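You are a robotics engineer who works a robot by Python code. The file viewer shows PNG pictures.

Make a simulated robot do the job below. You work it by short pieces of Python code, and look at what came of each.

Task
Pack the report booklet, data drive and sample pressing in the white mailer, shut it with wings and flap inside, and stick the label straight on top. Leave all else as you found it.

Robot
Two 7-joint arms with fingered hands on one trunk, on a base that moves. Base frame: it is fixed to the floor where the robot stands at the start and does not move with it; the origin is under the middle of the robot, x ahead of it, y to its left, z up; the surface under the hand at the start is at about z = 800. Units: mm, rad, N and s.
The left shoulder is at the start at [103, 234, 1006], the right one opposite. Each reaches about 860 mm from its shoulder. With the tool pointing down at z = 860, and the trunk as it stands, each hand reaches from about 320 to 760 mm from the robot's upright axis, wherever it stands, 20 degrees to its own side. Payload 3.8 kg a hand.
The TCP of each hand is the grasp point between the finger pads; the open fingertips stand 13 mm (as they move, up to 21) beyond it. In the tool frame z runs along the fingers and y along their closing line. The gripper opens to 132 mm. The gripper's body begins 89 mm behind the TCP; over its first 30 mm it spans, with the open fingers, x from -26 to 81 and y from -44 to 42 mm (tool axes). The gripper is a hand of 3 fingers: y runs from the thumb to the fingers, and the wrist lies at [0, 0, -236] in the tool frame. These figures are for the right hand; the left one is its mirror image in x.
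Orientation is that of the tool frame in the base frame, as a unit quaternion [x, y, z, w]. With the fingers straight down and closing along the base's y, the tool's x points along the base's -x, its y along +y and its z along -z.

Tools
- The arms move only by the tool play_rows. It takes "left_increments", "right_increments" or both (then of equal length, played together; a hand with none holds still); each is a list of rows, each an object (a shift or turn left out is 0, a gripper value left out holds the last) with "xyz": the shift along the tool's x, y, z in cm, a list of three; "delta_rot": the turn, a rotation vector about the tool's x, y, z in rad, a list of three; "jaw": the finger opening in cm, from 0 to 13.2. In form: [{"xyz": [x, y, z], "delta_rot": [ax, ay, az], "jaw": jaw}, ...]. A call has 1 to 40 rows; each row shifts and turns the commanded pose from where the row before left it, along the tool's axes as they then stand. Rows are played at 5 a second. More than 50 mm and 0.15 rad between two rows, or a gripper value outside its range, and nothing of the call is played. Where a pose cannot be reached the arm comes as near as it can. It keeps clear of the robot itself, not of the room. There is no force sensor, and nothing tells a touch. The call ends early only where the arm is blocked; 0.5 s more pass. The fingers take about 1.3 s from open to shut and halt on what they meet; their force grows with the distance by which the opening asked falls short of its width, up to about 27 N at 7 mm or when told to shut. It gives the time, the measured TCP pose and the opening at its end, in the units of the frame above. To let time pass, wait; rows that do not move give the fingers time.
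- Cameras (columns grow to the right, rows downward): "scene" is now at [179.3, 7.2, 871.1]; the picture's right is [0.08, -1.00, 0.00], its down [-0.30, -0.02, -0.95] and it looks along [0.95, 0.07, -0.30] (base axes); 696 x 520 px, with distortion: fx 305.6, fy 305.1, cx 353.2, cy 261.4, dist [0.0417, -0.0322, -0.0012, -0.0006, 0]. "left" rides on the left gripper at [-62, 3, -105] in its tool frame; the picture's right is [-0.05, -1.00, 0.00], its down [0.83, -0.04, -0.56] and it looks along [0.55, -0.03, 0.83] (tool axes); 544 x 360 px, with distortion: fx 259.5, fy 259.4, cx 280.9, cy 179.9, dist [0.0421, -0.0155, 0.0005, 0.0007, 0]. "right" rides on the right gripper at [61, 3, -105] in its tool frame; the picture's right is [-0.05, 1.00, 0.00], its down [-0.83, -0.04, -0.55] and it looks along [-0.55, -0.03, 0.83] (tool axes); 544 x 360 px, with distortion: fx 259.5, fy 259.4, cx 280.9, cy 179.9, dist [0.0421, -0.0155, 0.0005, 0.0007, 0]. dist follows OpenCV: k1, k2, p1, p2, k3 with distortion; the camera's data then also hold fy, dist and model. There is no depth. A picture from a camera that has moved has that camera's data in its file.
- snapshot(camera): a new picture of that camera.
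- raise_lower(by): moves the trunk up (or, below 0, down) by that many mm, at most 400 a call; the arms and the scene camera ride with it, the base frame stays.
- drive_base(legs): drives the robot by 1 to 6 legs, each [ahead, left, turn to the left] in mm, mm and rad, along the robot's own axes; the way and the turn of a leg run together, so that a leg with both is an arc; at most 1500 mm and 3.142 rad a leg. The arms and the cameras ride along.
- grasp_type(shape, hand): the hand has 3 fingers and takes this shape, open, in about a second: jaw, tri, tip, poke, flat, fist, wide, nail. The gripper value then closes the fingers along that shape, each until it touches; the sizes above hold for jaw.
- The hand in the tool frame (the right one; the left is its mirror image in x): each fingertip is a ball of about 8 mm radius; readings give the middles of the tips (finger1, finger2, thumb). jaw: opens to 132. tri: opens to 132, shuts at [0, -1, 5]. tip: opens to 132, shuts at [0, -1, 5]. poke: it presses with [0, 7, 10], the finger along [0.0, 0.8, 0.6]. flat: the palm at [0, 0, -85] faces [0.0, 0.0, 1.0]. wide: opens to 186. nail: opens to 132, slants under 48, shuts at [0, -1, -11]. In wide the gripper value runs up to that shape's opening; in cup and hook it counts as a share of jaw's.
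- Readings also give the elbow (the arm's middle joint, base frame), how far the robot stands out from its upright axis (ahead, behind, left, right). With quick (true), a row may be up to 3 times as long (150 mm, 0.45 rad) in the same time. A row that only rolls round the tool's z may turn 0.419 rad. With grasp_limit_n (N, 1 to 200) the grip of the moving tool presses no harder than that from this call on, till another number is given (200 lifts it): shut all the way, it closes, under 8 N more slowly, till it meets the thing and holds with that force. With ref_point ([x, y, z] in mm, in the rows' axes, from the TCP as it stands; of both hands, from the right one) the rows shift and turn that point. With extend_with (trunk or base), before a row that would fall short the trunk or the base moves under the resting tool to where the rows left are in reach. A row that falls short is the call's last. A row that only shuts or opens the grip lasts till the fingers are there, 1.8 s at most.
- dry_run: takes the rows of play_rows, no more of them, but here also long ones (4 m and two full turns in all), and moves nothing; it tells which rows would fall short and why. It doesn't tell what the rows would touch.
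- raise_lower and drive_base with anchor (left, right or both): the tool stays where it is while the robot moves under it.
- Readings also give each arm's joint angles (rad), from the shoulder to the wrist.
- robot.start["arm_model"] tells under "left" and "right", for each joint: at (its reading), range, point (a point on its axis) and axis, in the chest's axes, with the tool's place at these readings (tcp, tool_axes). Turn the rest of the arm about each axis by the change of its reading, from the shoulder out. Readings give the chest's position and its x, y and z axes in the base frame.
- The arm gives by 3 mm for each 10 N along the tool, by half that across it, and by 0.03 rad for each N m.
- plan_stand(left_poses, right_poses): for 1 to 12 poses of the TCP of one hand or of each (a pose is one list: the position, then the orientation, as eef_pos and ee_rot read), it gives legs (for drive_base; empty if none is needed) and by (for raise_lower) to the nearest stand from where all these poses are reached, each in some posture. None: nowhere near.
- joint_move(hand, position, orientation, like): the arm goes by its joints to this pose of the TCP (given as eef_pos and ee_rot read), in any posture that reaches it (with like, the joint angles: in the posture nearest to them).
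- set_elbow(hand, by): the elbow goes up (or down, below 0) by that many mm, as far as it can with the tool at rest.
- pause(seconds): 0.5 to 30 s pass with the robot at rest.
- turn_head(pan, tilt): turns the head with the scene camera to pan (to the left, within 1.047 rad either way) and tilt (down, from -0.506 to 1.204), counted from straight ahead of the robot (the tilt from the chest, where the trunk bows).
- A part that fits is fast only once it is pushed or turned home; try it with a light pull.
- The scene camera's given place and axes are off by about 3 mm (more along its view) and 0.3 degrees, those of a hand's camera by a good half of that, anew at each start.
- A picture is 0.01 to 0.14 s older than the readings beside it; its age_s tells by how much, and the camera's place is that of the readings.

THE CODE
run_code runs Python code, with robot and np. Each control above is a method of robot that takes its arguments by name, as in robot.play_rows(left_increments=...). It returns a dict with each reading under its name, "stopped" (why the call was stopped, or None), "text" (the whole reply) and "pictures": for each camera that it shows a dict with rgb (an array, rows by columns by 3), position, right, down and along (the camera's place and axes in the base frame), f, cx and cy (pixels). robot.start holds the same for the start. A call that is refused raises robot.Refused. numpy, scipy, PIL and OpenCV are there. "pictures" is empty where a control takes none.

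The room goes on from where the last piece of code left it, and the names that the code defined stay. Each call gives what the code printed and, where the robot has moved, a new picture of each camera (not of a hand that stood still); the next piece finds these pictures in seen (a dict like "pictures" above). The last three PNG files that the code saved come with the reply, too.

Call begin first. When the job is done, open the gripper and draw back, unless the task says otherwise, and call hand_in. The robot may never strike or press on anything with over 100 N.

Request:
begin()

```text
The code runs in /workdir/runs/start0.
time_s: 0.0
left_eef_pos: [358.3, 98.8, 941.6]
left_ee_rot: [0.0, 1.0, 0.0, 0.0]
left_finger_gap: 131.9
left_shape: jaw
left_fingertips: [[-12.4, 73.6, 5.2], [11.6, 74.4, 4.9], [-0.2, -74.7, 4.3]]
left_joint angles: [2.08, 0.977, -0.756, 2.192, -1.134, 1.962, 0.229]
left_elbow: [391.7, 367.7, 1053.8]
right_eef_pos: [319.5, -192.0, 1069.2]
right_ee_rot: [-0.001, 1.0, 0.0, 0.001]
right_finger_gap: 131.7
right_shape: jaw
right_fingertips: [[12.2, 74.6, 4.5], [-11.6, 73.7, 5.5], [0.4, -75.0, 4.6]]
right_joint angles: [0.646, 2.555, 0.628, 1.948, -0.464, 1.637, 2.471]
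right_elbow: [124.2, -415.1, 1257.0]
trunk travel left (down, up): [-300.0, 182.0]
robot x, y, heading: [2.1, -1.2, 0.002]
stands out: [462.0, 289.0, 441.0, 490.0]
chest position: [54.4, 0.2, 1000.9]
chest axes: [[0.8433, 0.0, -0.5375], [0.0, 1.0, 0.0], [0.5375, 0.0, 0.8433]]
head pan, tilt: [0.077, 0.305]
at 0 s; pictures: scene, right, left
```

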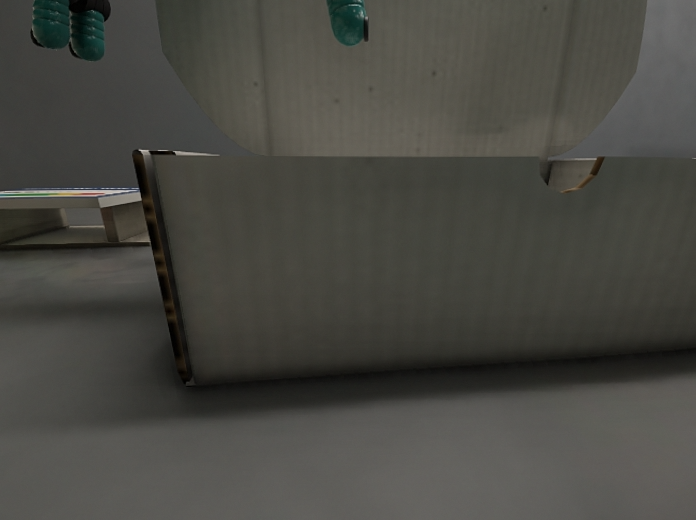

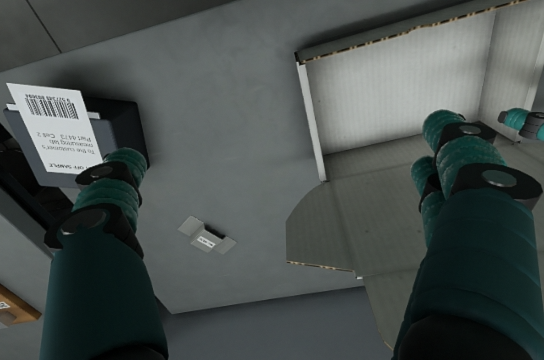

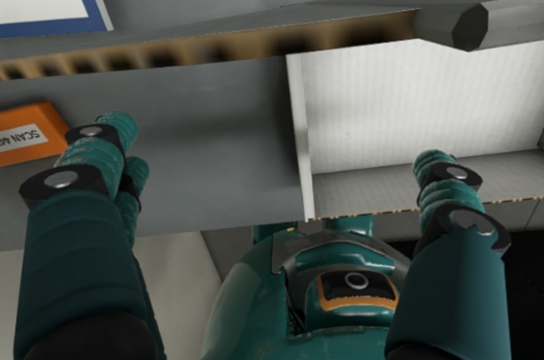

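```python
s=robot.start
for k,v in s.items():
    if k not in('pictures',):
        print(k, str(v)[:1800])
for c,p in s['pictures'].items():
    print(c,{k:v for k,v in p.items() if k!='rgb'})
print([m for m in dir(robot) if not m.startswith('_')])
```

```text
stopped None
text time_s: 0.0
left_eef_pos: [358.3, 98.8, 941.6]
left_ee_rot: [0.0, 1.0, 0.0, 0.0]
left_finger_gap: 131.9
left_shape: jaw
left_fingertips: [[-12.4, 73.6, 5.2], [11.6, 74.4, 4.9], [-0.2, -74.7, 4.3]]
left_joint angles: [2.08, 0.977, -0.756, 2.192, -1.134, 1.962, 0.229]
left_elbow: [391.7, 367.7, 1053.8]
right_eef_pos: [319.5, -192.0, 1069.2]
right_ee_rot: [-0.001, 1.0, 0.0, 0.001]
right_finger_gap: 131.7
right_shape: jaw
right_fingertips: [[12.2, 74.6, 4.5], [-11.6, 73.7, 5.5], [0.4, -75.0, 4.6]]
right_joint angles: [0.646, 2.555, 0.628, 1.948, -0.464, 1.637, 2.471]
right_elbow: [124.2, -415.1, 1257.0]
trunk travel left (down, up): [-300.0, 182.0]
robot x, y, heading: [2.1, -1.2, 0.002]
stands out: [462.0, 289.0, 441.0, 490.0]
chest position: [54.4, 0.2, 1000.9]
chest axes: [[0.8433, 0.0, -0.5375], [0.0, 1.0, 0.0], [0.5375, 0.0, 0.8433]]
head pan, tilt: [0.077, 0.305]
time_s 0.0
left_eef_pos [358.3, 98.8, 941.6]
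left_ee_rot [0.0, 1.0, 0.0, 0.0]
left_finger_gap 131.9
left_shape jaw
left_fingertips [[-12.4, 73.6, 5.2], [11.6, 74.4, 4.9], [-0.2, -74.7, 4.3]]
left_joint angles [2.08, 0.977, -0.756, 2.192, -1.134, 1.962, 0.229]
left_elbow [391.7, 367.7, 1053.8]
right_eef_pos [319.5, -192.0, 1069.2]
right_ee_rot [-0.001, 1.0, 0.0, 0.001]
right_finger_gap 131.7
right_shape jaw
right_fingertips [[12.2, 74.6, 4.5], [-11.6, 73.7, 5.5], [0.4, -75.0, 4.6]]
right_joint angles [0.646, 2.555, 0.628, 1.948, -0.464, 1.637, 2.471]
right_elbow [124.2, -415.1, 1257.0]
trunk travel left (down, up) [-300.0, 182.0]
robot x, y, heading [2.1, -1.2, 0.002]
stands out [462.0, 289.0, 441.0, 490.0]
chest position [54.4, 0.2, 1000.9]
chest axes [[0.8433, 0.0, -0.5375], [0.0, 1.0, 0.0], [0.5375, 0.0, 0.8433]]
head pan, tilt [0.077, 0.305]
arm_model {'left': {'at': [2.07991, 0.97686, -0.75485, 2.19266, -1.13394, 1.96105, 0.22794], 'range': [[-1.15192, 2.96706], [-0.40143, 2.56563], [-2.56563, 2.56563], [0.03491, 2.51327], [-2.86234, 2.86234], [-2.00713, 2.00713], [-3.00197, 3.00197]], 'point': [[20.0, 173.9, 0.0], [37.8, 233.9, 29.0], [103.6, 281.0, 82.0], [257.8, 368.2, 224.9], [238.3, 281.0, 269.1], [161.3, 98.7, 311.4], [190.9, 98.6, 265.0]], 'axis': [[0.0, -0.9553, -0.2955], [-0.4874, -0.258, 0.8342], [-0.6807, -0.4861, -0.5481], [0.7323, -0.4313, -0.527], [0.3805, 0.9009, -0.2087], [0.8215, -0.2257, 0.5236], [-0.5375, 0.0001, 0.8433]], 'slides': [False, False, False, False, False, False, False], 'tcp': [288.4, 98.6, 112.1], 'tool_axes': [[-0.8433, -0.0004, -0.5375], [-0.0003, 1.0, -0.0003], [0.5375, -0.0001, -0.8433]]}, 'right': {'at': [0.6449, 2.55569, 0.62762, 1.94849, -0.46443, 1.63729, 2.47086], 'range': [[-1.15192, 2.96706], [-0.40143, 2.56563], [-2.56563, 2.56563], [0.03491, 2.51327], [-2.86234, 2.86234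], [-2.00713, 2.00713], [-3.00197, 3.00197]], 'point': [[20.0, -173.9, 0.0], [32.3, -241.7, 3.9], [-4.5, -298.8, 72.8], [-79.3, -414.2, 254.2], [-39.3, -349.4, 318.6], [59.3, -191.3, 397.6], [89.0, -191.3, 351.2]], 'axis': [[0.0, -0.9553, 0.2955], [-0.7991, -0.1777, -0.5743], [-0.3803, -0.5906, 0.7118], [-0.8462, 0.5328, -0.01], [0.4873, 0.7811, 0.3904], [-0.6599, 0.6222, -0.4212], [0.5383, 0.0003, -0.8428]], 'slides': [False, False, False, False, False, False, False], 'tcp': [186.6, -191.3, 198.4], 'tool_axes': [[-0.8428, 0.0008, -0.5383], [0.0005, 1.0, 0.0007], [0.5383, 0.0003, -0.8428]]}}
scene {'position': array([179.3,   7.2, 871.1]), 'right': array([ 0.0769, -0.997 ,  0.    ]), 'down': array([-0.3006, -0.0232, -0.9535]), 'along': array([ 0.9506,  0.0733, -0.3015]), 'f': 305.6, 'cx': 353.2, 'cy': 261.4, 'fy': 305.1, 'dist': array([ 0.0417, -0.0322, -0.0012, -0.0006,  0.    ]), 'model': 'radial', 'age_s': 0.049}
right {'position': array([ 257.8, -188.3, 1174.1]), 'right': array([0.0532, 0.9986, 0.001 ]), 'down': array([ 0.8297, -0.0447,  0.5565]), 'along': array([ 0.5558, -0.0287, -0.8308]), 'f': 259.5, 'cx': 280.9, 'cy': 179.9, 'fy': 259.4, 'dist': array([ 0.0421, -0.0155,  0.0005,  0.0007,  0.    ]), 'model': 'radial', 'age_s': 0.046}
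left {'position': array([ 420.1,  102.4, 1046.1]), 'right': array([ 5.290e-02, -9.986e-01, -2.000e-04]), 'down': array([-0.8308, -0.0442,  0.5548]), 'along': array([-0.5541, -0.0292, -0.832 ]), 'f': 259.5, 'cx': 280.9, 'cy': 179.9, 'fy': 259.4, 'dist': array([ 0.0421, -0.0155,  0.0005,  0.0007,  0.    ]), 'model': 'radial', 'age_s': 0.03}
['Refused', 'start']
at 0 s; pictures: none, as the robot has not moved
```

```python
import cv2, math
from scipy.spatial.transform import Rotation as Rot
from PIL import Image
np.set_printoptions(precision=1,suppress=True,linewidth=160)
S=dict(robot.start)
def upd(r):
    global S
    for k,v in r.items():
        if k!='pictures': S[k]=v
    if r.get('stopped'): print('STOPPED:',r['stopped'])
    return r
def pose(h): return np.array(S[h+'_eef_pos'],float), Rot.from_quat(S[h+'_ee_rot']).as_matrix()
def K(p): return np.array([[p['f'],0,p['cx']],[0,p.get('fy',p['f']),p['cy']],[0,0,1.]])
def ray(p,u,v):
    n=cv2.undistortPoints(np.array([[[u,v]]],float),K(p),np.array(p['dist'],float))[0,0]
    d=n[0]*np.array(p['right'])+n[1]*np.array(p['down'])+np.array(p['along'])
    return np.array(p['position'],float),d/np.linalg.norm(d)
def onz(p,u,v,z):
    o,d=ray(p,u,v); return o+d*(z-o[2])/d[2]
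def proj(p,X):
    X=np.atleast_2d(np.array(X,float))-np.array(p['position'])
    C=np.stack([X@np.array(p['right']),X@np.array(p['down']),X@np.array(p['along'])],1)
    return cv2.projectPoints(C,np.zeros(3),np.zeros(3),K(p),np.array(p['dist'],float))[0][:,0]
def tri(*obs):
    A=np.zeros((3,3));b=np.zeros(3);rs=[]
    for p,u,v in obs:
        o,d=ray(p,u,v);M=np.eye(3)-np.outer(d,d);A+=M;b+=M@o;rs.append((o,M))
    X=np.linalg.solve(A,b)
    return X,[round(float(np.linalg.norm(M@(X-o))),1) for o,M in rs]
def crop(p,name,box=None,s=2,gam=1.0):
    im=p['rgb']
    if box is None: box=(0,0,im.shape[1],im.shape[0])
    x0,y0,x1,y1=box
    c=im[y0:y1,x0:x1]
    c=cv2.resize(c,None,fx=s,fy=s,interpolation=cv2.INTER_CUBIC)
    if gam!=1: c=(255*(c/255.)**gam).astype(np.uint8)
    c=c.copy()
    st=10 if s>=6 else (20 if s>=3 else 50)
    for x in range((x0+st-1)//st*st,x1,st):
        X=int((x-x0+0.5)*s); cv2.line(c,(X,0),(X,6),(255,255,0),1); cv2.putText(c,str(x),(X-10,17),0,0.35,(255,255,0),1)
    for y in range((y0+st-1)//st*st,y1,st):
        Y=int((y-y0+0.5)*s); cv2.line(c,(0,Y),(6,Y),(255,255,0),1); cv2.putText(c,str(y),(8,Y+4),0,0.35,(255,255,0),1)
    Image.fromarray(c).save(name+'.png')
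P={}
P['s0']=s['pictures']['scene'];P['r0']=s['pictures']['right'];P['l0']=s['pictures']['left']
r=upd(robot.raise_lower(by=180))
print(r['text'])
```

```text
time_s: 2.8
left_eef_pos: [360.5, 98.1, 1119.9]
left_ee_rot: [0.0, 1.0, 0.001, -0.002]
left_finger_gap: 131.9
left_shape: jaw
left_fingertips: [[-12.4, 73.6, 5.2], [11.6, 74.4, 4.9], [-0.2, -74.7, 4.3]]
left_joint angles: [1.623, 0.852, -0.82, 1.963, -1.299, 1.953, -0.047]
left_elbow: [319.0, 370.6, 1235.5]
right_eef_pos: [322.3, -191.4, 1247.9]
right_ee_rot: [0.0, 1.0, -0.002, -0.001]
right_finger_gap: 131.7
right_shape: jaw
right_fingertips: [[12.2, 74.6, 4.5], [-11.6, 73.7, 5.5], [0.4, -75.0, 4.6]]
right_joint angles: [-0.293, 2.569, 1.023, 1.738, -0.632, 1.642, 2.417]
right_elbow: [108.4, -399.6, 1440.7]
trunk travel left (down, up): [-480.0, 2.0]
robot x, y, heading: [2.2, -1.2, 0.002]
stands out: [448.0, 280.0, 440.0, 478.0]
chest position: [-16.7, 0.7, 1182.3]
chest axes: [[0.9915, 0.0, -0.1298], [0.0, 1.0, 0.0], [0.1298, 0.0001, 0.9915]]
head pan, tilt: [0.077, 0.307]
at 3 s; pictures: scene, right, left
```

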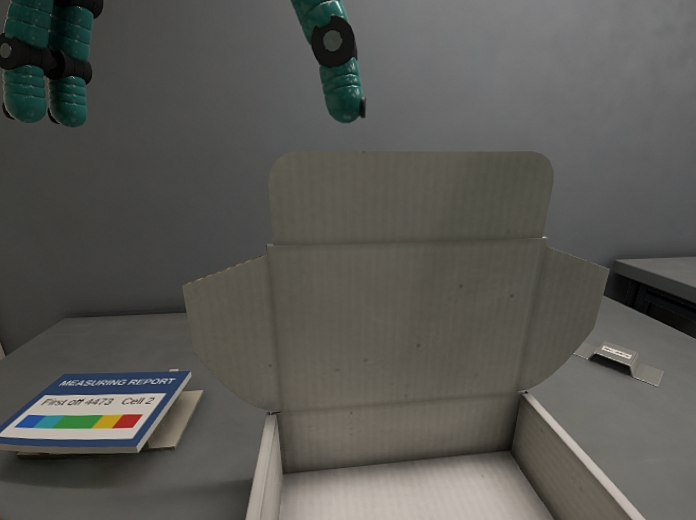

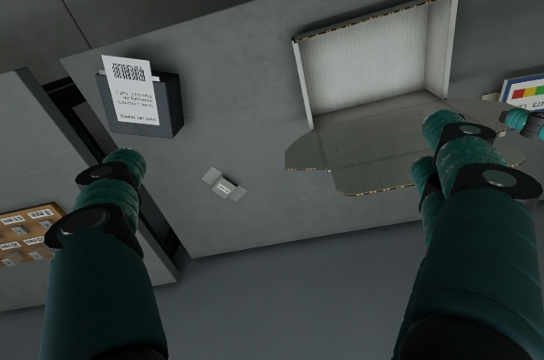

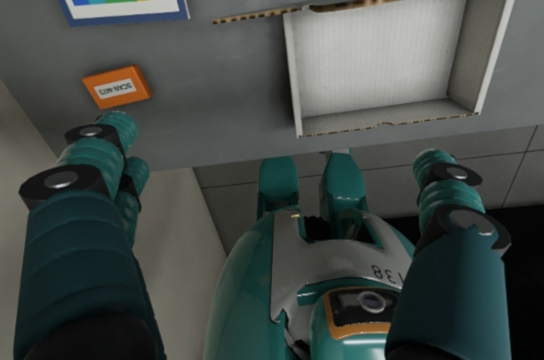

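```python
for c in seen: P[c[0]+'1']=seen[c]
print({k:v for k,v in seen['scene'].items() if k!='rgb'})
for nm,pan,tilt in [('sa',0.6,0.75),('sb',-0.7,0.7),('sc',0,0.85)]:
    r=upd(robot.turn_head(pan=pan,tilt=tilt))
    P[nm]=r['pictures']['scene']; print(P[nm]['position'],P[nm]['along'])
    crop(P[nm],nm,s=1.5,gam=0.8)
```

```text
{'position': array([ 202.3,    7.2, 1086.2]), 'right': array([ 0.1, -1. ,  0. ]), 'down': array([-0.3, -0. , -1. ]), 'along': array([ 1. ,  0.1, -0.3]), 'f': 305.6, 'cx': 353.2, 'cy': 261.4, 'fy': 305.1, 'dist': array([ 0., -0., -0., -0.,  0.]), 'model': 'radial', 'age_s': 0.03}
Traceback (most recent call last):
  File "code3", line 6, in <module>
    P[nm]=r['pictures']['scene']; print(P[nm]['position'],P[nm]['along'])
          ~~~~~~~~~~~~~^^^^^^^^^
KeyError: 'scene'
at 4 s; pictures: scene
```

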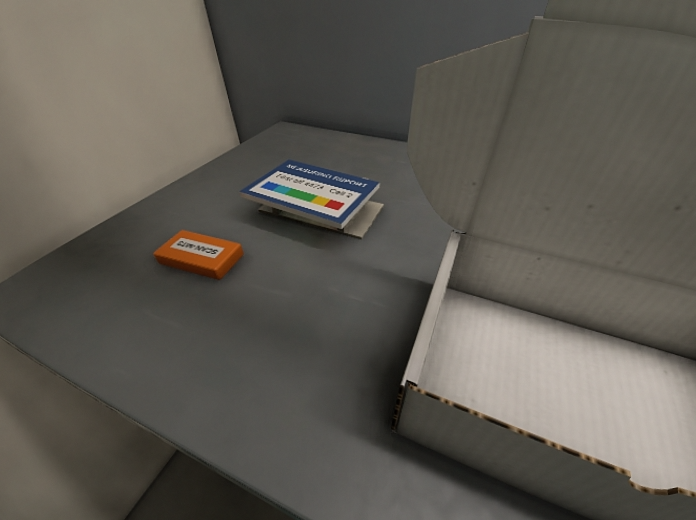

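```python
def snap(c):
    r=robot.snapshot(camera=c); return r['pictures'][c]
def look(nm,pan,tilt):
    upd(robot.turn_head(pan=pan,tilt=tilt)); P[nm]=snap('scene'); return P[nm]
P['sa']=seen['scene']
look('sb',-0.75,0.7);crop(P['sb'],'sb',s=1.5,gam=0.8)
look('sc',0,0.8);crop(P['sc'],'sc',s=1.5,gam=0.8)
for n in ['sa','sb','sc']: print(P[n]['position'],np.round(P[n]['along']*100))
```

```text
[ 176.6   46.8 1046.8] [ 60.  41. -68.]
[ 170.5  -57.9 1051.1] [ 56. -52. -64.]
[ 188.8   -0.1 1042.6] [ 70.  -0. -72.]
at 8 s; pictures: scene, sb.png, sc.png
```

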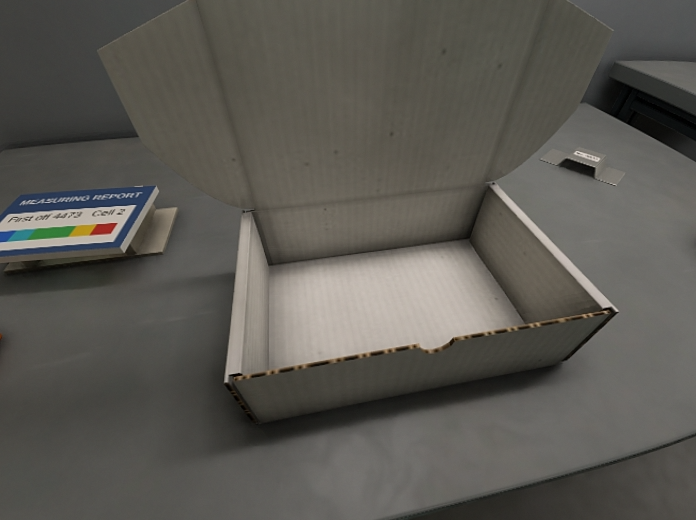

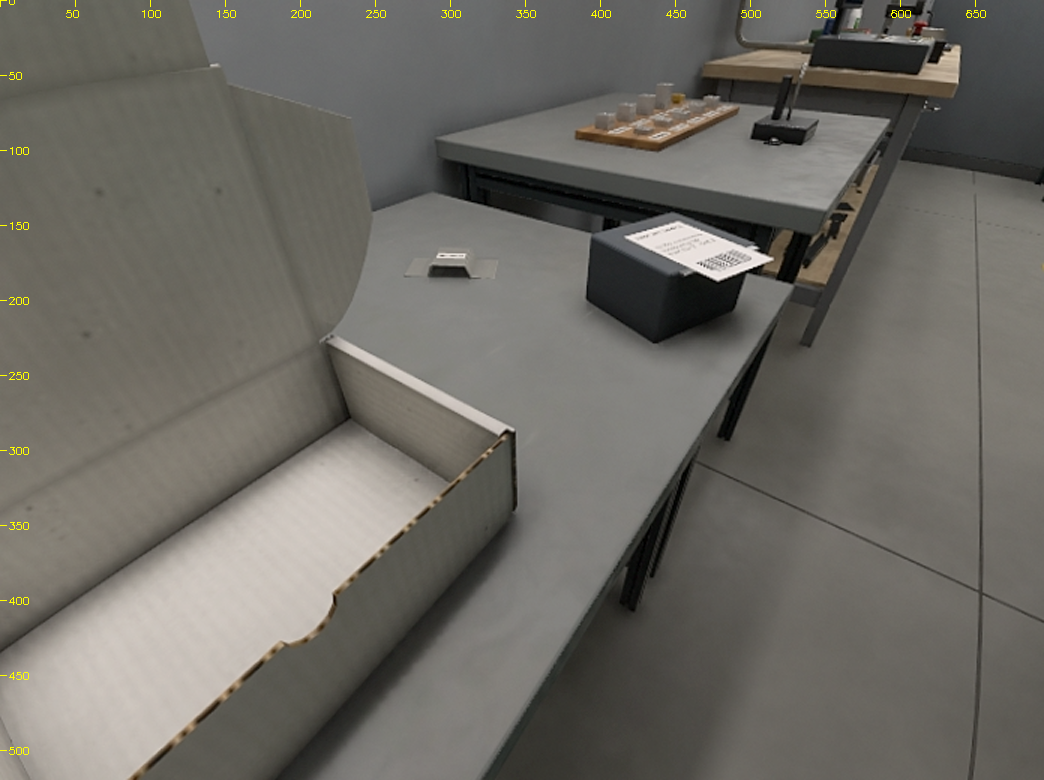

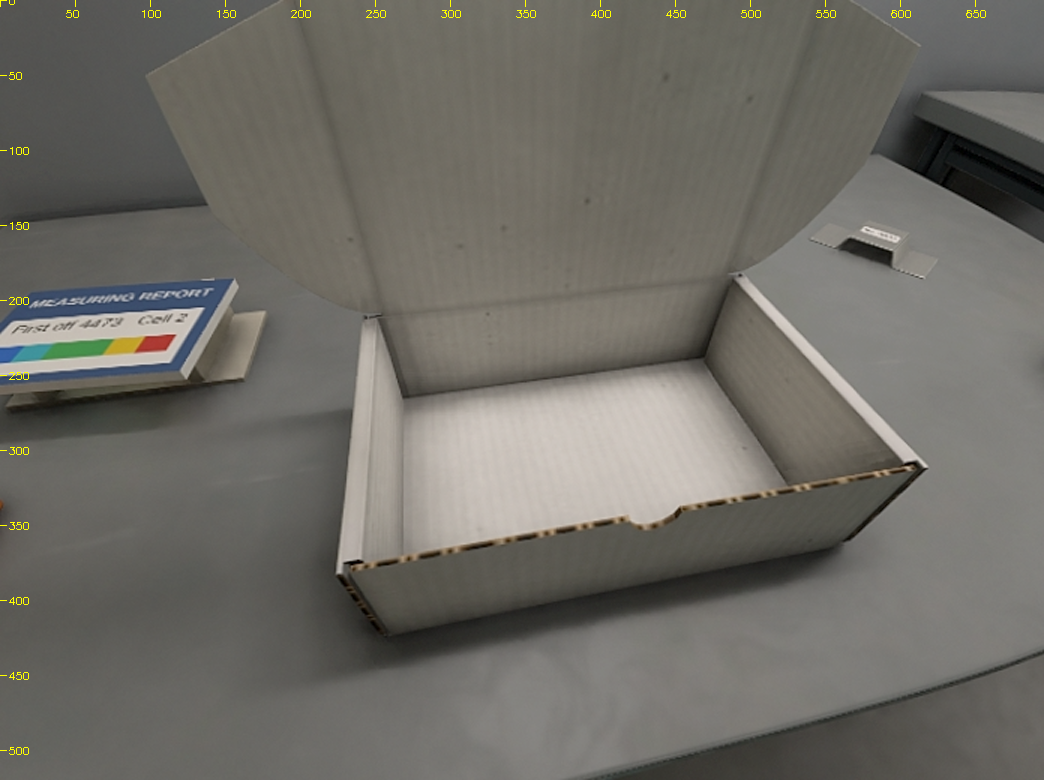

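```python
def T(name,*obs):
    X,e=tri(*[(P[n],u,v) for n,u,v in obs]); print(name,X,e); return X
T('FL top',('sc',225,383),('s0',133,151),('sa',401,385),('l1',298,138))
T('FL bot',('sc',258,424),('s0',187,386),('sa',394,433))
T('FR top',('sc',618,311),('sb',343,287),('r1',292,39),('r0',295,52))
T('FR bot',('sc',563,361),('sb',344,339))
T('BL top',('sc',245,211),('s1',270,412),('sa',453,232))
T('BR top',('sc',494,182),('s1',527,391),('sb',220,224))
T('in BL bot',('sc',268,264),('s1',283,473),('sa',447,288))
T('in BR bot',('sc',470,238),('s1',512,450),('sb',234,279))
T('lid L',('s1',268,244),('sa',533,17))
T('lid R',('s1',546,238),('sb',145,44),('r1',330,171),('r0',357,277))
T('wing L',('s1',182,285),('sc',97,50),('sa',417,68))
T('wing R',('s1',609,269),('sc',613,30),('sb',234,79),('r1',286,169),('r0',287,261))
T('book BR',('s1',191,371),('sc',158,186),('sa',381,182))
T('book FR',('s1',138,446),('sc',122,249),('sa',341,220))
T('book FL',('sa',240,192),('l1',70,24))
crop(P['sa'],'a',(140,140,400,300),4,0.8)
crop(P['sb'],'b',(250,120,530,240),4,0.8)
crop(P['r1'],'c',(70,40,270,220),4,0.8)
```

```text
FL top [259.6  69.9 873.6] [0.7, 0.6, 0.4, 1.4]
FL bot [258.9  67.5 802.1] [0.7, 0.3, 0.7]
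FR top [ 304.1 -174.   874.9] [1.9, 2.5, 1.5, 5.0]
FR bot [ 306.6 -172.5  803.7] [0.3, 0.3]
BL top [422.  100.1 869.6] [0.4, 0.4, 0.8]
BR top [ 456.8 -139.1  879. ] [0.4, 0.5, 0.5]
in BL bot [411.6  88.7 808.7] [0.7, 1.2, 1.9]
in BR bot [ 452.  -133.4  809.9] [0.4, 1.2, 1.2]
lid L [ 422.1   89.  1028.5] [0.1, 0.1]
lid R [ 461.9 -130.5 1028.5] [1.5, 0.1, 2.1, 1.0]
wing L [405.5 150.5 999.3] [0.5, 0.4, 0.5]
wing R [ 472.8 -194.1  999.1] [0.9, 1.2, 0.9, 1.5, 1.4]
book BR [499.3 223.9 848.4] [1.0, 0.9, 0.6]
book FR [401.2 216.9 844.2] [0.8, 2.6, 3.2]
book FL [383.  362.1 843.4] [0.9, 0.9]
at 8 s; pictures: a.png, b.png, c.png
```

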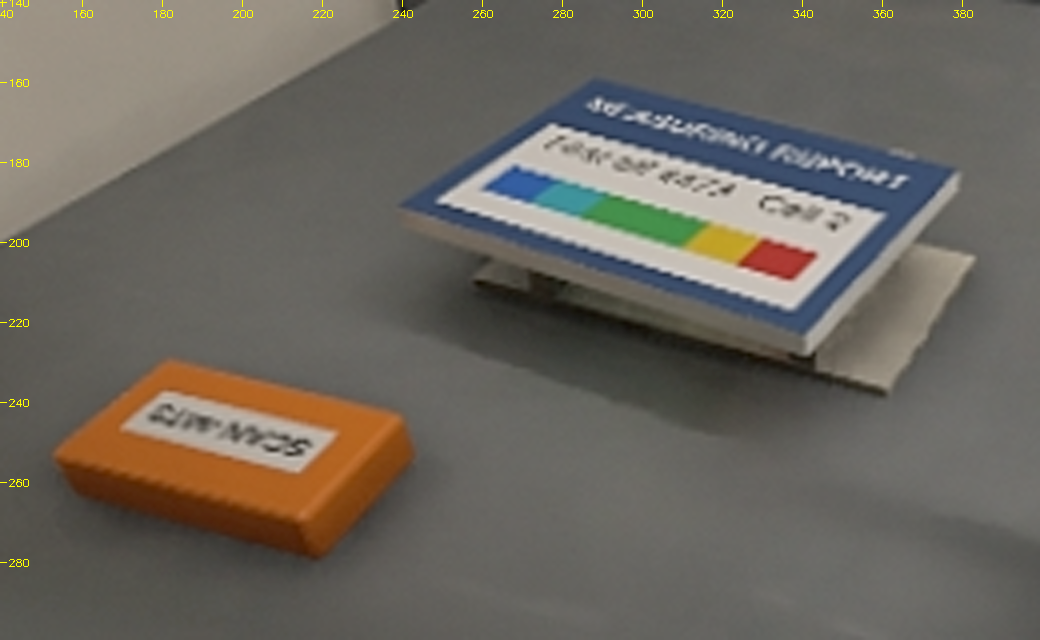

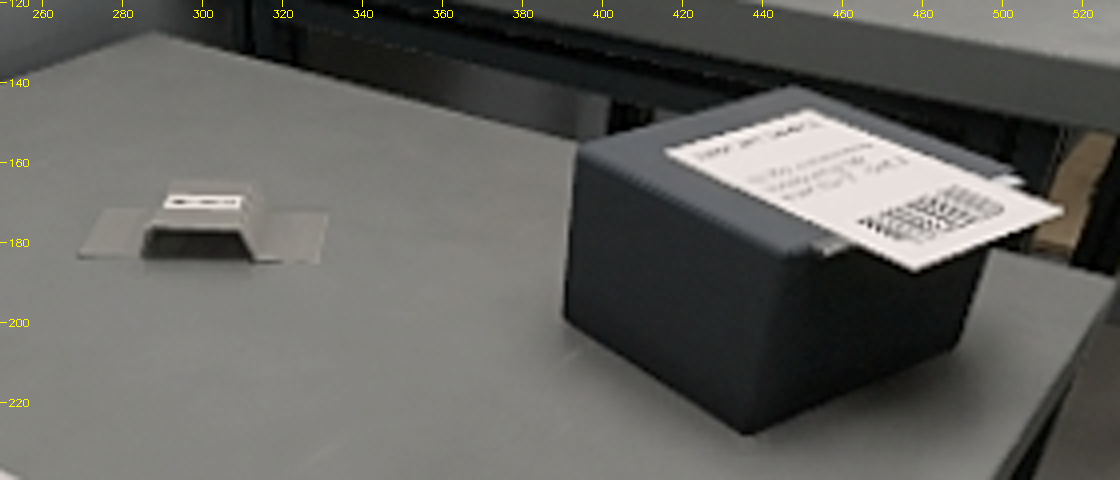

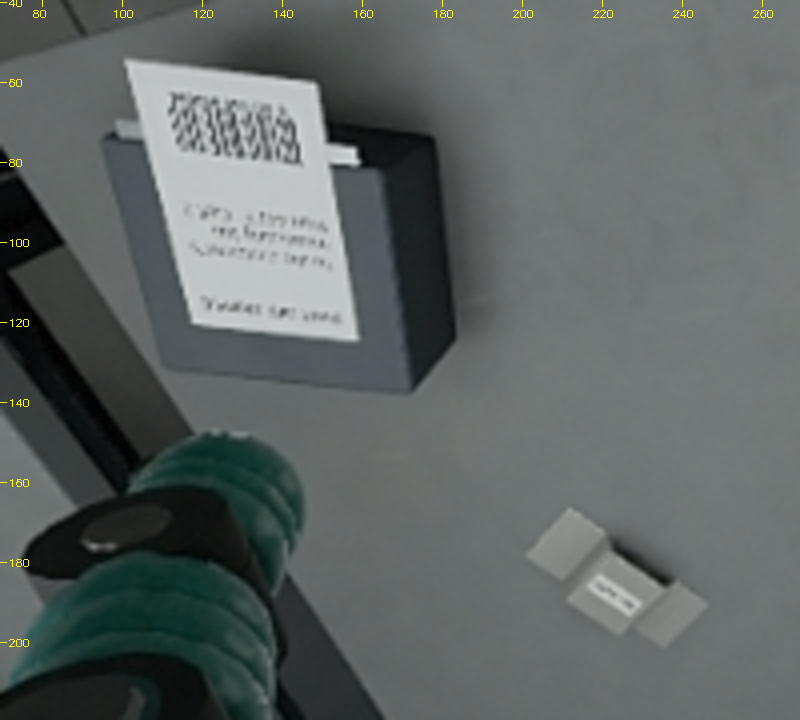

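```python
CMD={}
def sync(h=None):
    for k in ([h] if h else ['left','right']): CMD[k]=pose(k)
sync()
def Rz(a): return Rot.from_euler('z',a,degrees=True).as_matrix()
def Rax(ax,a): ax=np.array(ax,float); return Rot.from_rotvec(ax/np.linalg.norm(ax)*np.radians(a)).as_matrix()
def Rzy(z,y):
    z=np.array(z,float);z/=np.linalg.norm(z);y=np.array(y,float);y=y-z*(y@z);y/=np.linalg.norm(y)
    return np.stack([np.cross(y,z),y,z],1)
def down(ang): return Rzy([0,0,-1],[np.cos(np.radians(ang)),np.sin(np.radians(ang)),0])  # ang = heading of tool y
def nsteps(p0,R0,p1,R1,step,rstep):
    return max(1,int(np.ceil(max(np.linalg.norm(p1-p0)/step,np.linalg.norm(Rot.from_matrix(R0.T@R1).as_rotvec())/rstep)-1e-9)))
def interp(p0,R0,p1,R1,n):
    rv=Rot.from_matrix(R0.T@R1).as_rotvec()
    return [(p0+(p1-p0)*i/n,R0@Rot.from_rotvec(rv*i/n).as_matrix()) for i in range(1,n+1)]
def torows(p,R,seq):
    rows=[]
    for it in seq:
        q,Q=it[0],it[1]
        row={'xyz':[float(x) for x in R.T@(q-p)/10],'delta_rot':[float(x) for x in Rot.from_matrix(R.T@Q).as_rotvec()]}
        if len(it)>2 and it[2] is not None: row['jaw']=float(it[2])/10
        rows.append(row);p,R=q,Q
    return rows
def plan(h,wps,step=30,rstep=0.12):
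    p,R=CMD[h];seq=[]
    for w in wps:
        q=np.array(w[0],float) if w[0] is not None else p;Q=w[1] if len(w)>1 and w[1] is not None else R
        part=interp(p,R,q,Q,nsteps(p,R,q,Q,step,rstep))
        if len(w)>2 and w[2] is not None: part=[(a,b,w[2]) for a,b in part]
        seq+=part;p,R=q,Q
    return seq
def report(h):
    p,R=pose(h);q,Q=CMD[h]
    print(h,'at',p,'err',p-q,'rot err %.1f deg'%np.degrees(np.linalg.norm(Rot.from_matrix(Q.T@R).as_rotvec())),'gap',S[h+'_finger_gap'],'j',np.array2string(np.array(S[h+'_joint angles']),precision=2),'elb',S[h+'_elbow'])
def play(seqs,quiet=False,**kw):
    n=max(len(v) for v in seqs.values())
    seqs={h:list(v)+[v[-1][:2]]*(n-len(v)) for h,v in seqs.items()}
    for i in range(0,n,40):
        args={h+'_increments':torows(*CMD[h],v[i:i+40]) for h,v in seqs.items()}
        r=upd(robot.play_rows(**args,**kw))
        for h,v in seqs.items(): CMD[h]=tuple(v[i:i+40][-1][:2])
        if r['stopped']:
            print(r['text'][:600])
            for h in seqs: report(h); sync(h)
            raise RuntimeError('stopped')
    if not quiet:
        for h in seqs: report(h)
    return r
def go(h,*wps,step=30,rstep=0.12,**kw): return play({h:plan(h,wps,step,rstep)},**kw)
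def dry(h,*wps):
    p,R=CMD[h];seq=[]
    for w in wps:
        p=np.array(w[0],float) if w[0] is not None else p;R=w[1] if len(w)>1 and w[1] is not None else R
        seq.append((p,R))
    r=robot.dry_run(**{h+'_increments':torows(*CMD[h],seq)});print('DRY',h,r['text']);return r
def jaw(h,mm,**kw):
    r=upd(robot.play_rows(**{h+'_increments':[{'jaw':mm/10}]},**kw));print(h,'gap',S[h+'_finger_gap'],S[h+'_fingertips']);return r
for a in (0,180):
    dry('left',([380,290,1120],down(90)),([440,290,1100],down(90+(a-90)*0.99)),([440,290,950],down(a)),([440,290,840],down(a)),([440,290,980],down(a)),([340,0,980],down(a+10)),([355,-20,820],down(a+10)))
```

```text
DRY left every row is in reach
left fingertips at the last pose, as now bent (base frame): [[429.0, -19.0, 815.0], [425.0, 5.0, 815.0], [280.0, -33.0, 816.0]]
DRY left every row is in reach
left fingertips at the last pose, as now bent (base frame): [[279.0, -21.0, 815.0], [283.0, -45.0, 815.0], [428.0, -7.0, 816.0]]
at 8 s; pictures: scene
```

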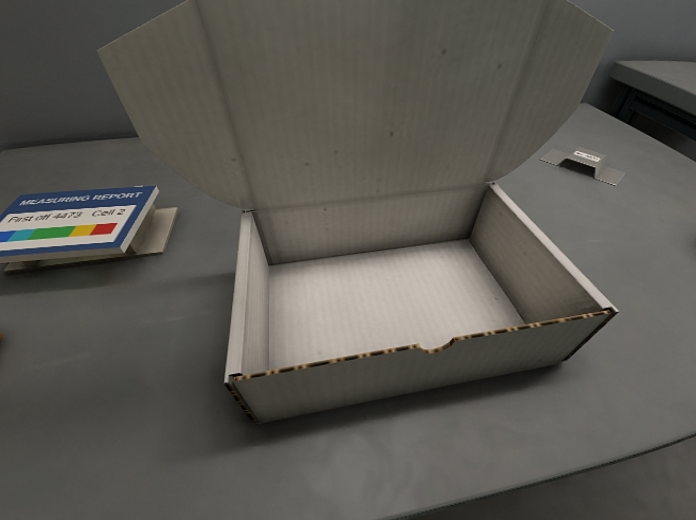

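```python
go('left',([350,290,1120],down(90)),([400,290,1050],down(90)))
P['l2']=snap('left')
go('left',([430,290,1000],down(180)))
P['l3']=snap('left')
look('sa2',0.75,0.65)
crop(P['l2'],'a',s=2);crop(P['l3'],'b',s=2)
```

```text
left at [ 401.2  289.8 1050.2] err [ 1.2 -0.2  0.2] rot err 0.3 deg gap 131.9 j [ 1.45  1.43 -1.03  1.99 -1.35  1.67 -0.65] elb [196.5, 508.1, 1250.7]
left at [429.5 289.9 999.2] err [-0.5 -0.1 -0.8] rot err 0.4 deg gap 131.9 j [ 1.43  1.36 -1.14  1.9  -1.44  1.56  0.87] elb [215.3, 496.3, 1232.4]
at 15 s; pictures: scene, left, a.png, b.png
```

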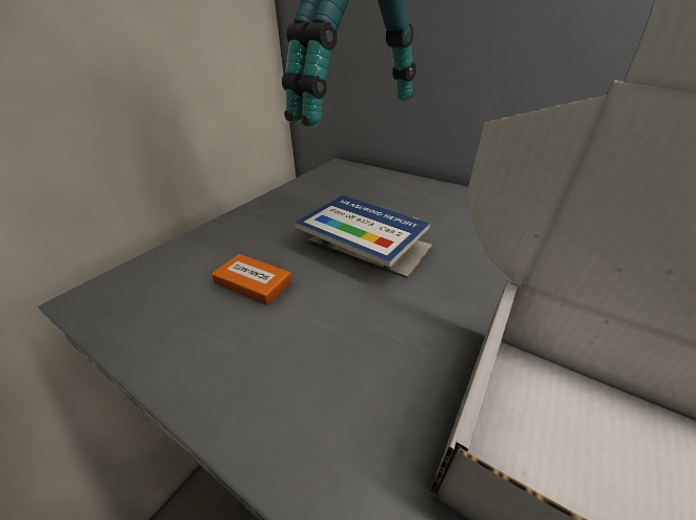

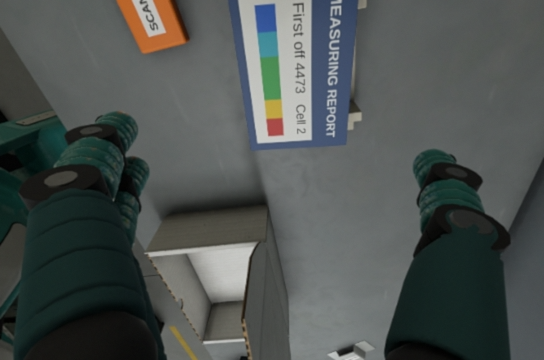

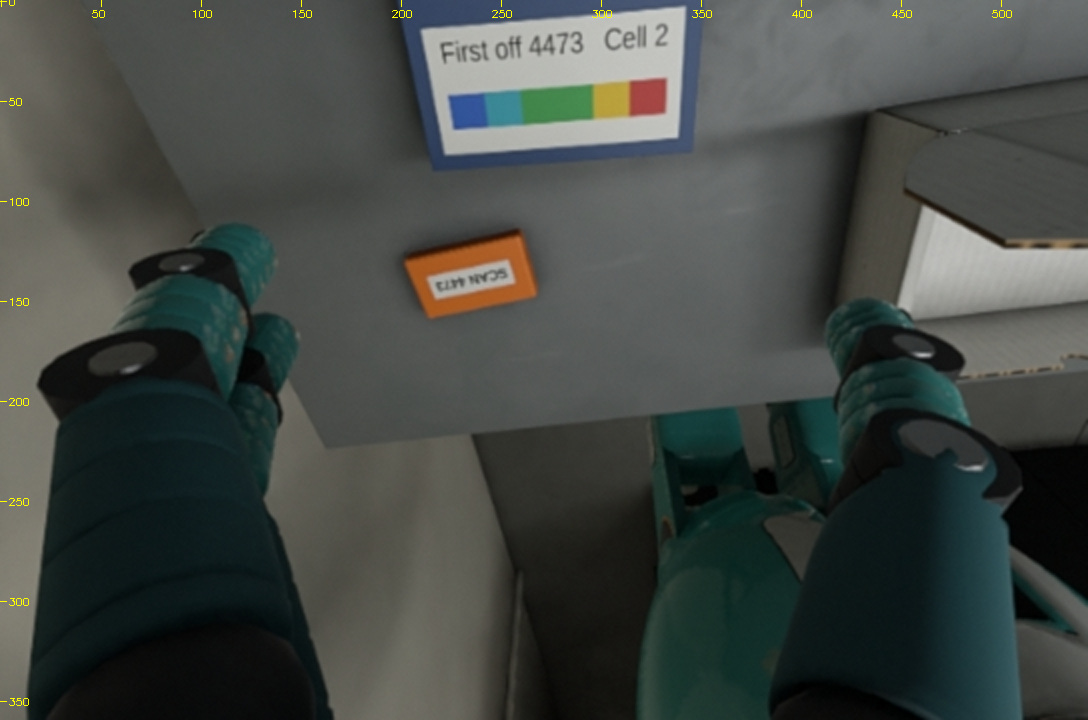

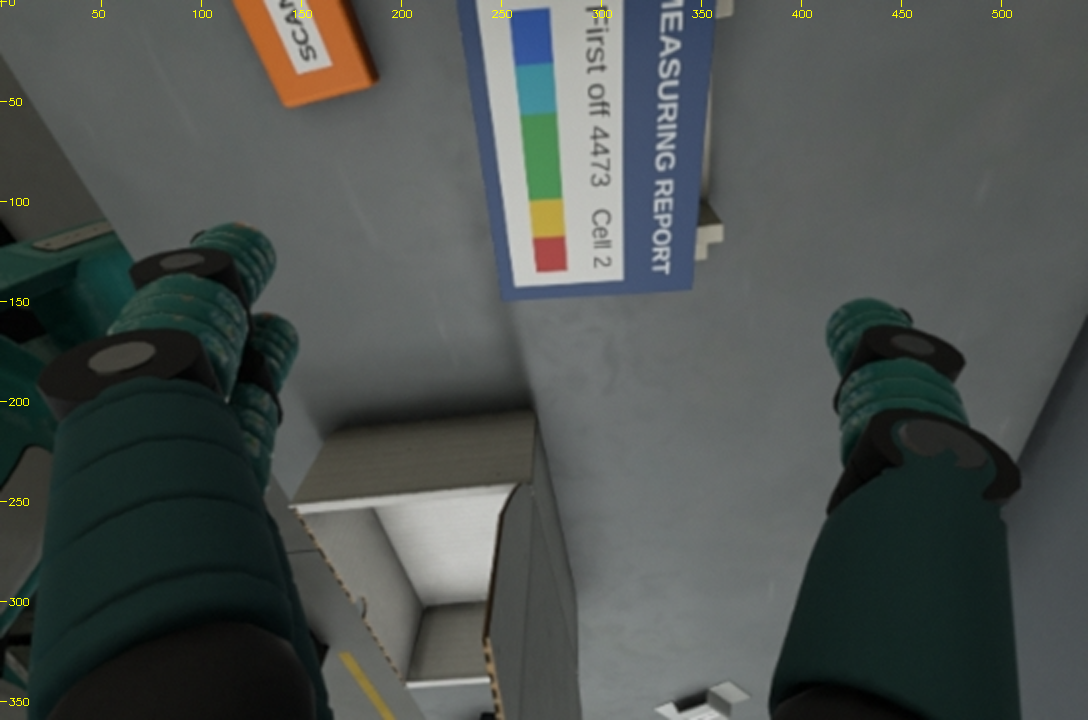

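```python
go('left',([500,370,980],down(180)))
P['l4']=snap('left')
crop(P['l4'],'a',(100,20,380,220),4)
crop(P['sa2'],'b',(200,170,450,320),4,0.8)
crop(P['l2'],'c',(180,0,380,180),4)
```

```text
left at [499.9 370.9 977.8] err [-0.1  0.9 -2.2] rot err 0.6 deg gap 131.9 j [ 1.39  1.3  -1.19  1.5  -1.47  1.54  0.5 ] elb [223.7, 490.6, 1222.2]
at 16 s; pictures: scene, left, a.png, b.png, c.png
```

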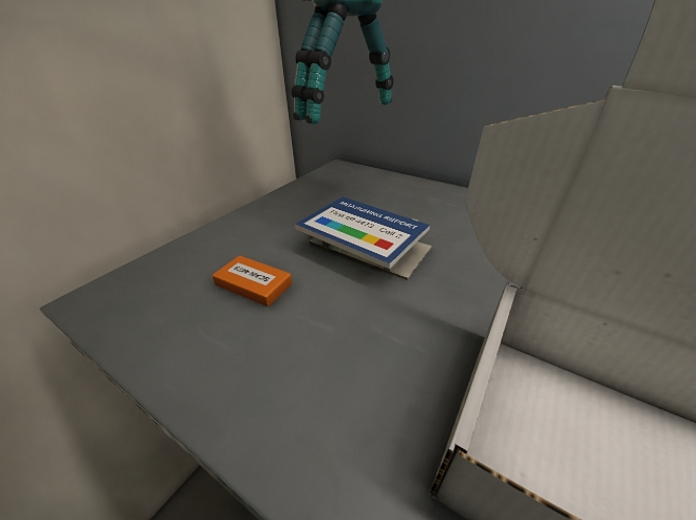

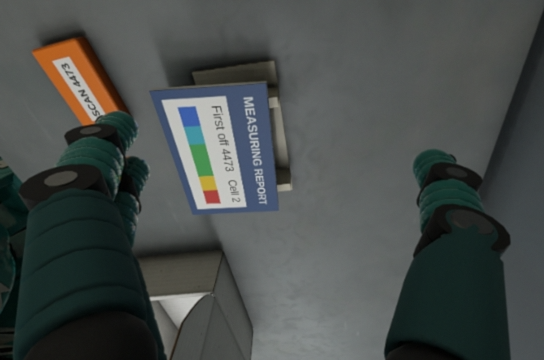

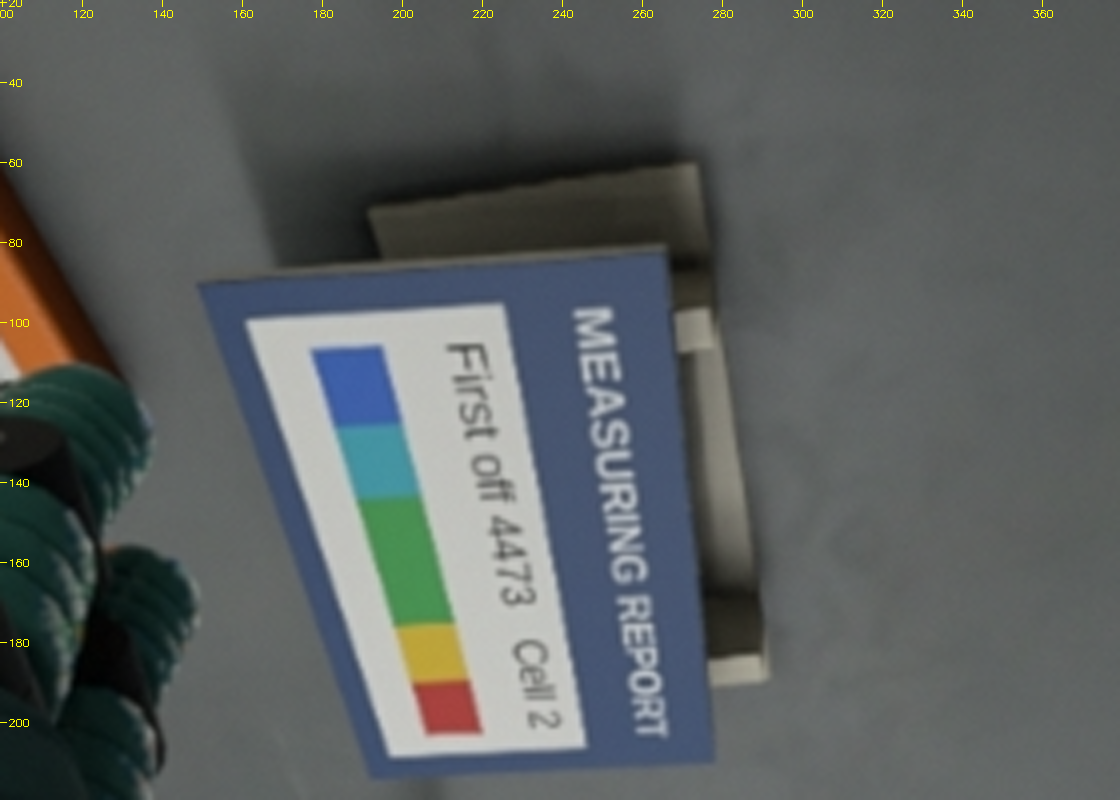

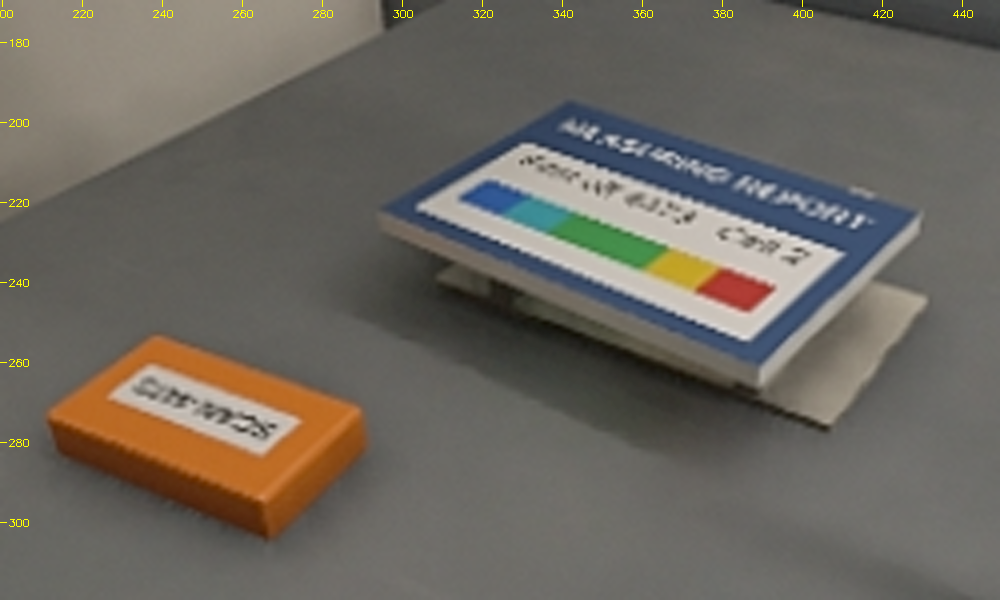

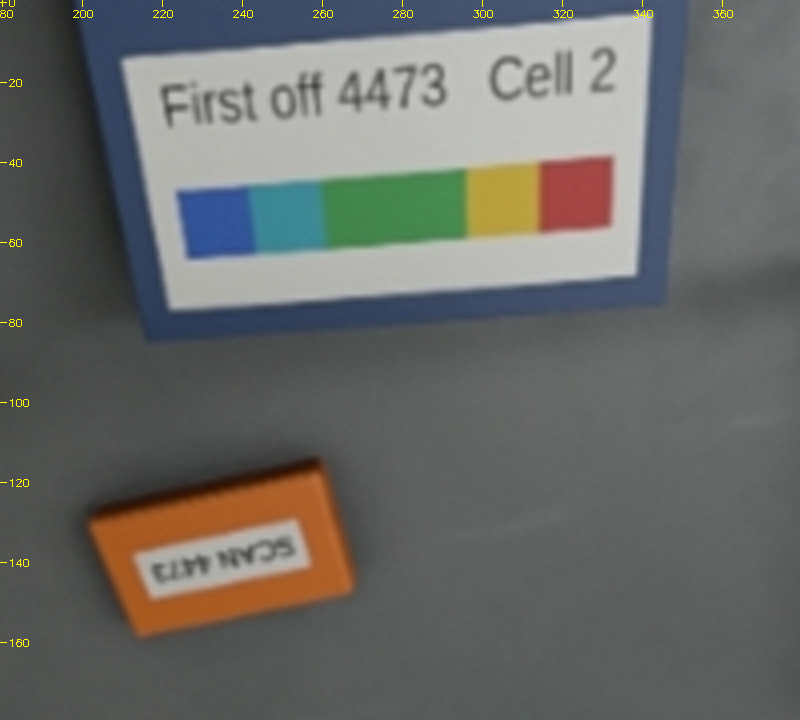

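```python
bFL=T('book FL',('l4',149,90.7),('l2',215.7,84.7),('sa2',294,221.5))
bFR=T('book FR',('l4',192,213.7),('l2',345.7,75.2),('sa2',389,261.5),('l3',250.5,150))
bBR=T('book BR',('l4',277.7,209.5),('sa2',429,222.5),('l3',345.5,144.5))
bBL=T('book BL',('l4',266,82),('sa2',341.5,194.5))
T('book FR bot',('sa2',389,266.5),('sa',340.5,228),('s1',138,453),('sc',123,256))
T('railR end',('l4',291,186),('l3',361,116))
T('stand corner',('sa2',430.5,244),('sa',383,203.5),('l3',352.5,129))
d1=T('drive BL',('l2',201.5,129.5),('sa2',238,253.5),('l4',78,38))
d2=T('drive BR',('l2',259.5,117),('sa2',289,271),('l3',185,42))
d3=T('drive FR',('l2',267.5,147),('sa2',265,295),('l3',142,53))
d4=T('drive FL',('l2',213.5,158.3),('sa2',211.5,272.5),('l4',33,53))
T('drive FR bot',('sa2',266,304),('sa',218,279))
print(np.linalg.norm(bFL-bFR),np.linalg.norm(bBR-bFR),(bFL+bFR+bBL+bBR)/4,np.degrees(np.arctan2(*(bFL-bFR+bBL-bBR)[[1,0]])))
```

```text
book FL [381.6 362.5 846.6] [0.5, 0.6, 0.5]
book FR [399.2 216.1 845.1] [1.0, 0.5, 0.2, 0.9]
book BR [502.7 228.9 846.2] [1.1, 0.2, 0.9]
book BL [484.9 375.5 846.3] [0.1, 0.1]
book FR bot [396.1 214.1 840.1] [0.9, 1.1, 0.9, 2.6]
railR end [516.1 257.8 836.4] [0.2, 0.2]
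stand corner [520.8 229.3 802.7] [0.5, 0.2, 0.3]
drive BL [311.3 395.9 813.2] [0.7, 1.9, 1.2]
drive BR [333.7 315.2 814.9] [1.3, 2.0, 1.0]
drive FR [289.2 302.6 813.7] [0.8, 1.1, 1.1]
drive FL [267.4 381.8 815.4] [1.0, 1.2, 1.4]
drive FR bot [286.8 302.9 801. ] [0.0, 0.0]
147.418284728451 104.33376360835466 [442.1 295.7 846. ] 96.90524739368647
at 16 s; pictures: none, as the robot has not moved
```

```python
Rb=down(186.9)
go('left',([442.1,295.7,930],Rb),step=30)
jaw('left',122)
go('left',([442.1,295.7,875],Rb),step=15)
def tips(h):
    p,R=pose(h); return p+np.array(S[h+'_fingertips'])@R.T
print(tips('left'))
crop(snap('scene'),'a',(250,120,470,300),4,0.8)
```

```text
left at [439.1 295.2 927.1] err [-3.  -0.5 -2.9] rot err 0.2 deg gap 131.9 j [ 1.31  1.3  -1.21  1.85 -1.56  1.44  0.96] elb [220.0, 496.8, 1200.6]
left gap 119.9 [[-12.2, 67.6, 5.9], [12.5, 68.5, 6.1], [-0.1, -68.1, 5.3]]
left at [439.9 295.4 873. ] err [-2.2 -0.3 -2. ] rot err 0.4 deg gap 121.2 j [ 1.22  1.25 -1.25  1.81 -1.64  1.35  0.96] elb [226.5, 493.0, 1176.5]
[[369.7 298.9 867.3]
 [372.4 275.6 867.3]
 [509.2 303.4 868.1]]
at 19 s; pictures: scene, left, a.png
```

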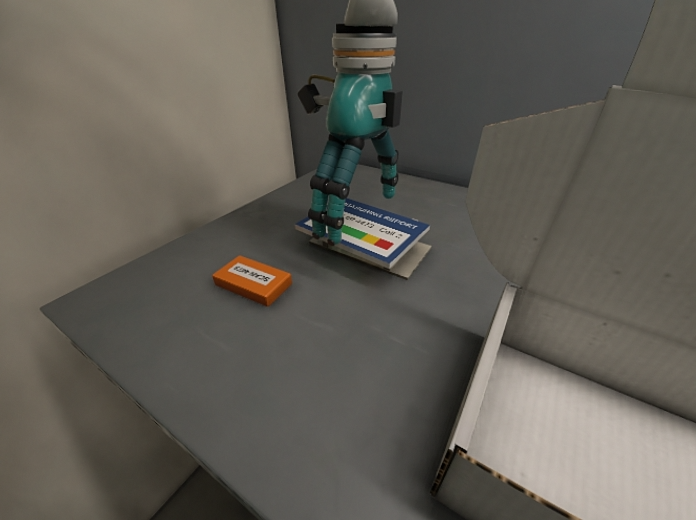

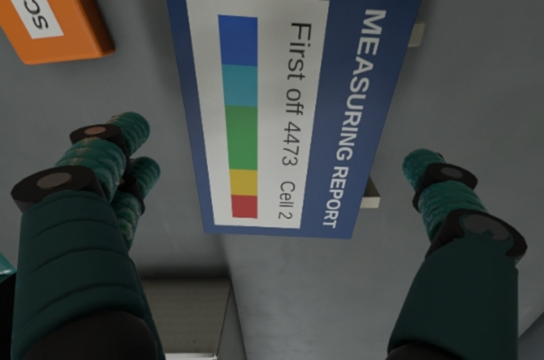

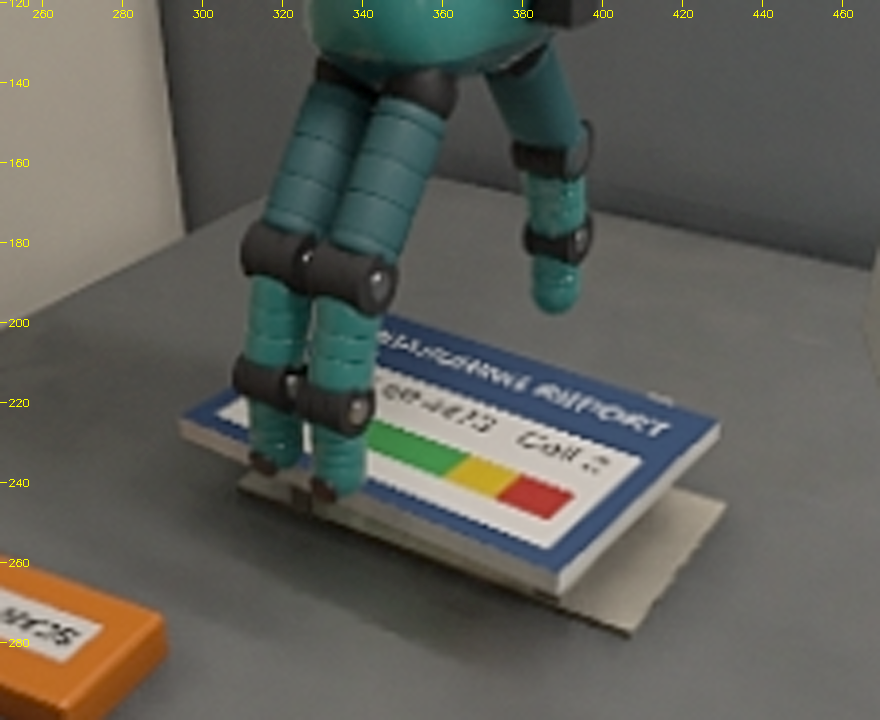

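```python
def fix(h):
    t=CMD[h]; sync(h); return play({h:[t]})
fix('left')
go('left',([442.1,295.7,847],Rb),step=10)
print(tips('left'))
jaw('left',90,grasp_limit_n=14)
print(tips('left'))
crop(snap('scene'),'a',(250,140,470,320),4,0.8)
```

```text
left at [443.6 295.7 874.8] err [ 1.5  0.  -0.2] rot err 0.3 deg gap 121.2 j [ 1.23  1.24 -1.25  1.81 -1.65  1.35  0.96] elb [225.6, 489.0, 1177.5]
left at [443.6 297.  847.6] err [1.5 1.3 0.6] rot err 0.3 deg gap 121.2 j [ 1.22  1.22 -1.29  1.78 -1.68  1.29  0.96] elb [231.3, 488.9, 1166.9]
[[373.5 300.5 841.2]
 [376.1 277.3 841.2]
 [513.  305.  843.4]]
left gap 102.0 [[-12.0, 56.8, 5.8], [12.0, 57.1, 5.7], [0.2, -59.8, 5.4]]
[[385.7 302.  841.9]
 [388.3 278.2 841.9]
 [502.9 304.1 842.8]]
at 22 s; pictures: scene, left, a.png
```

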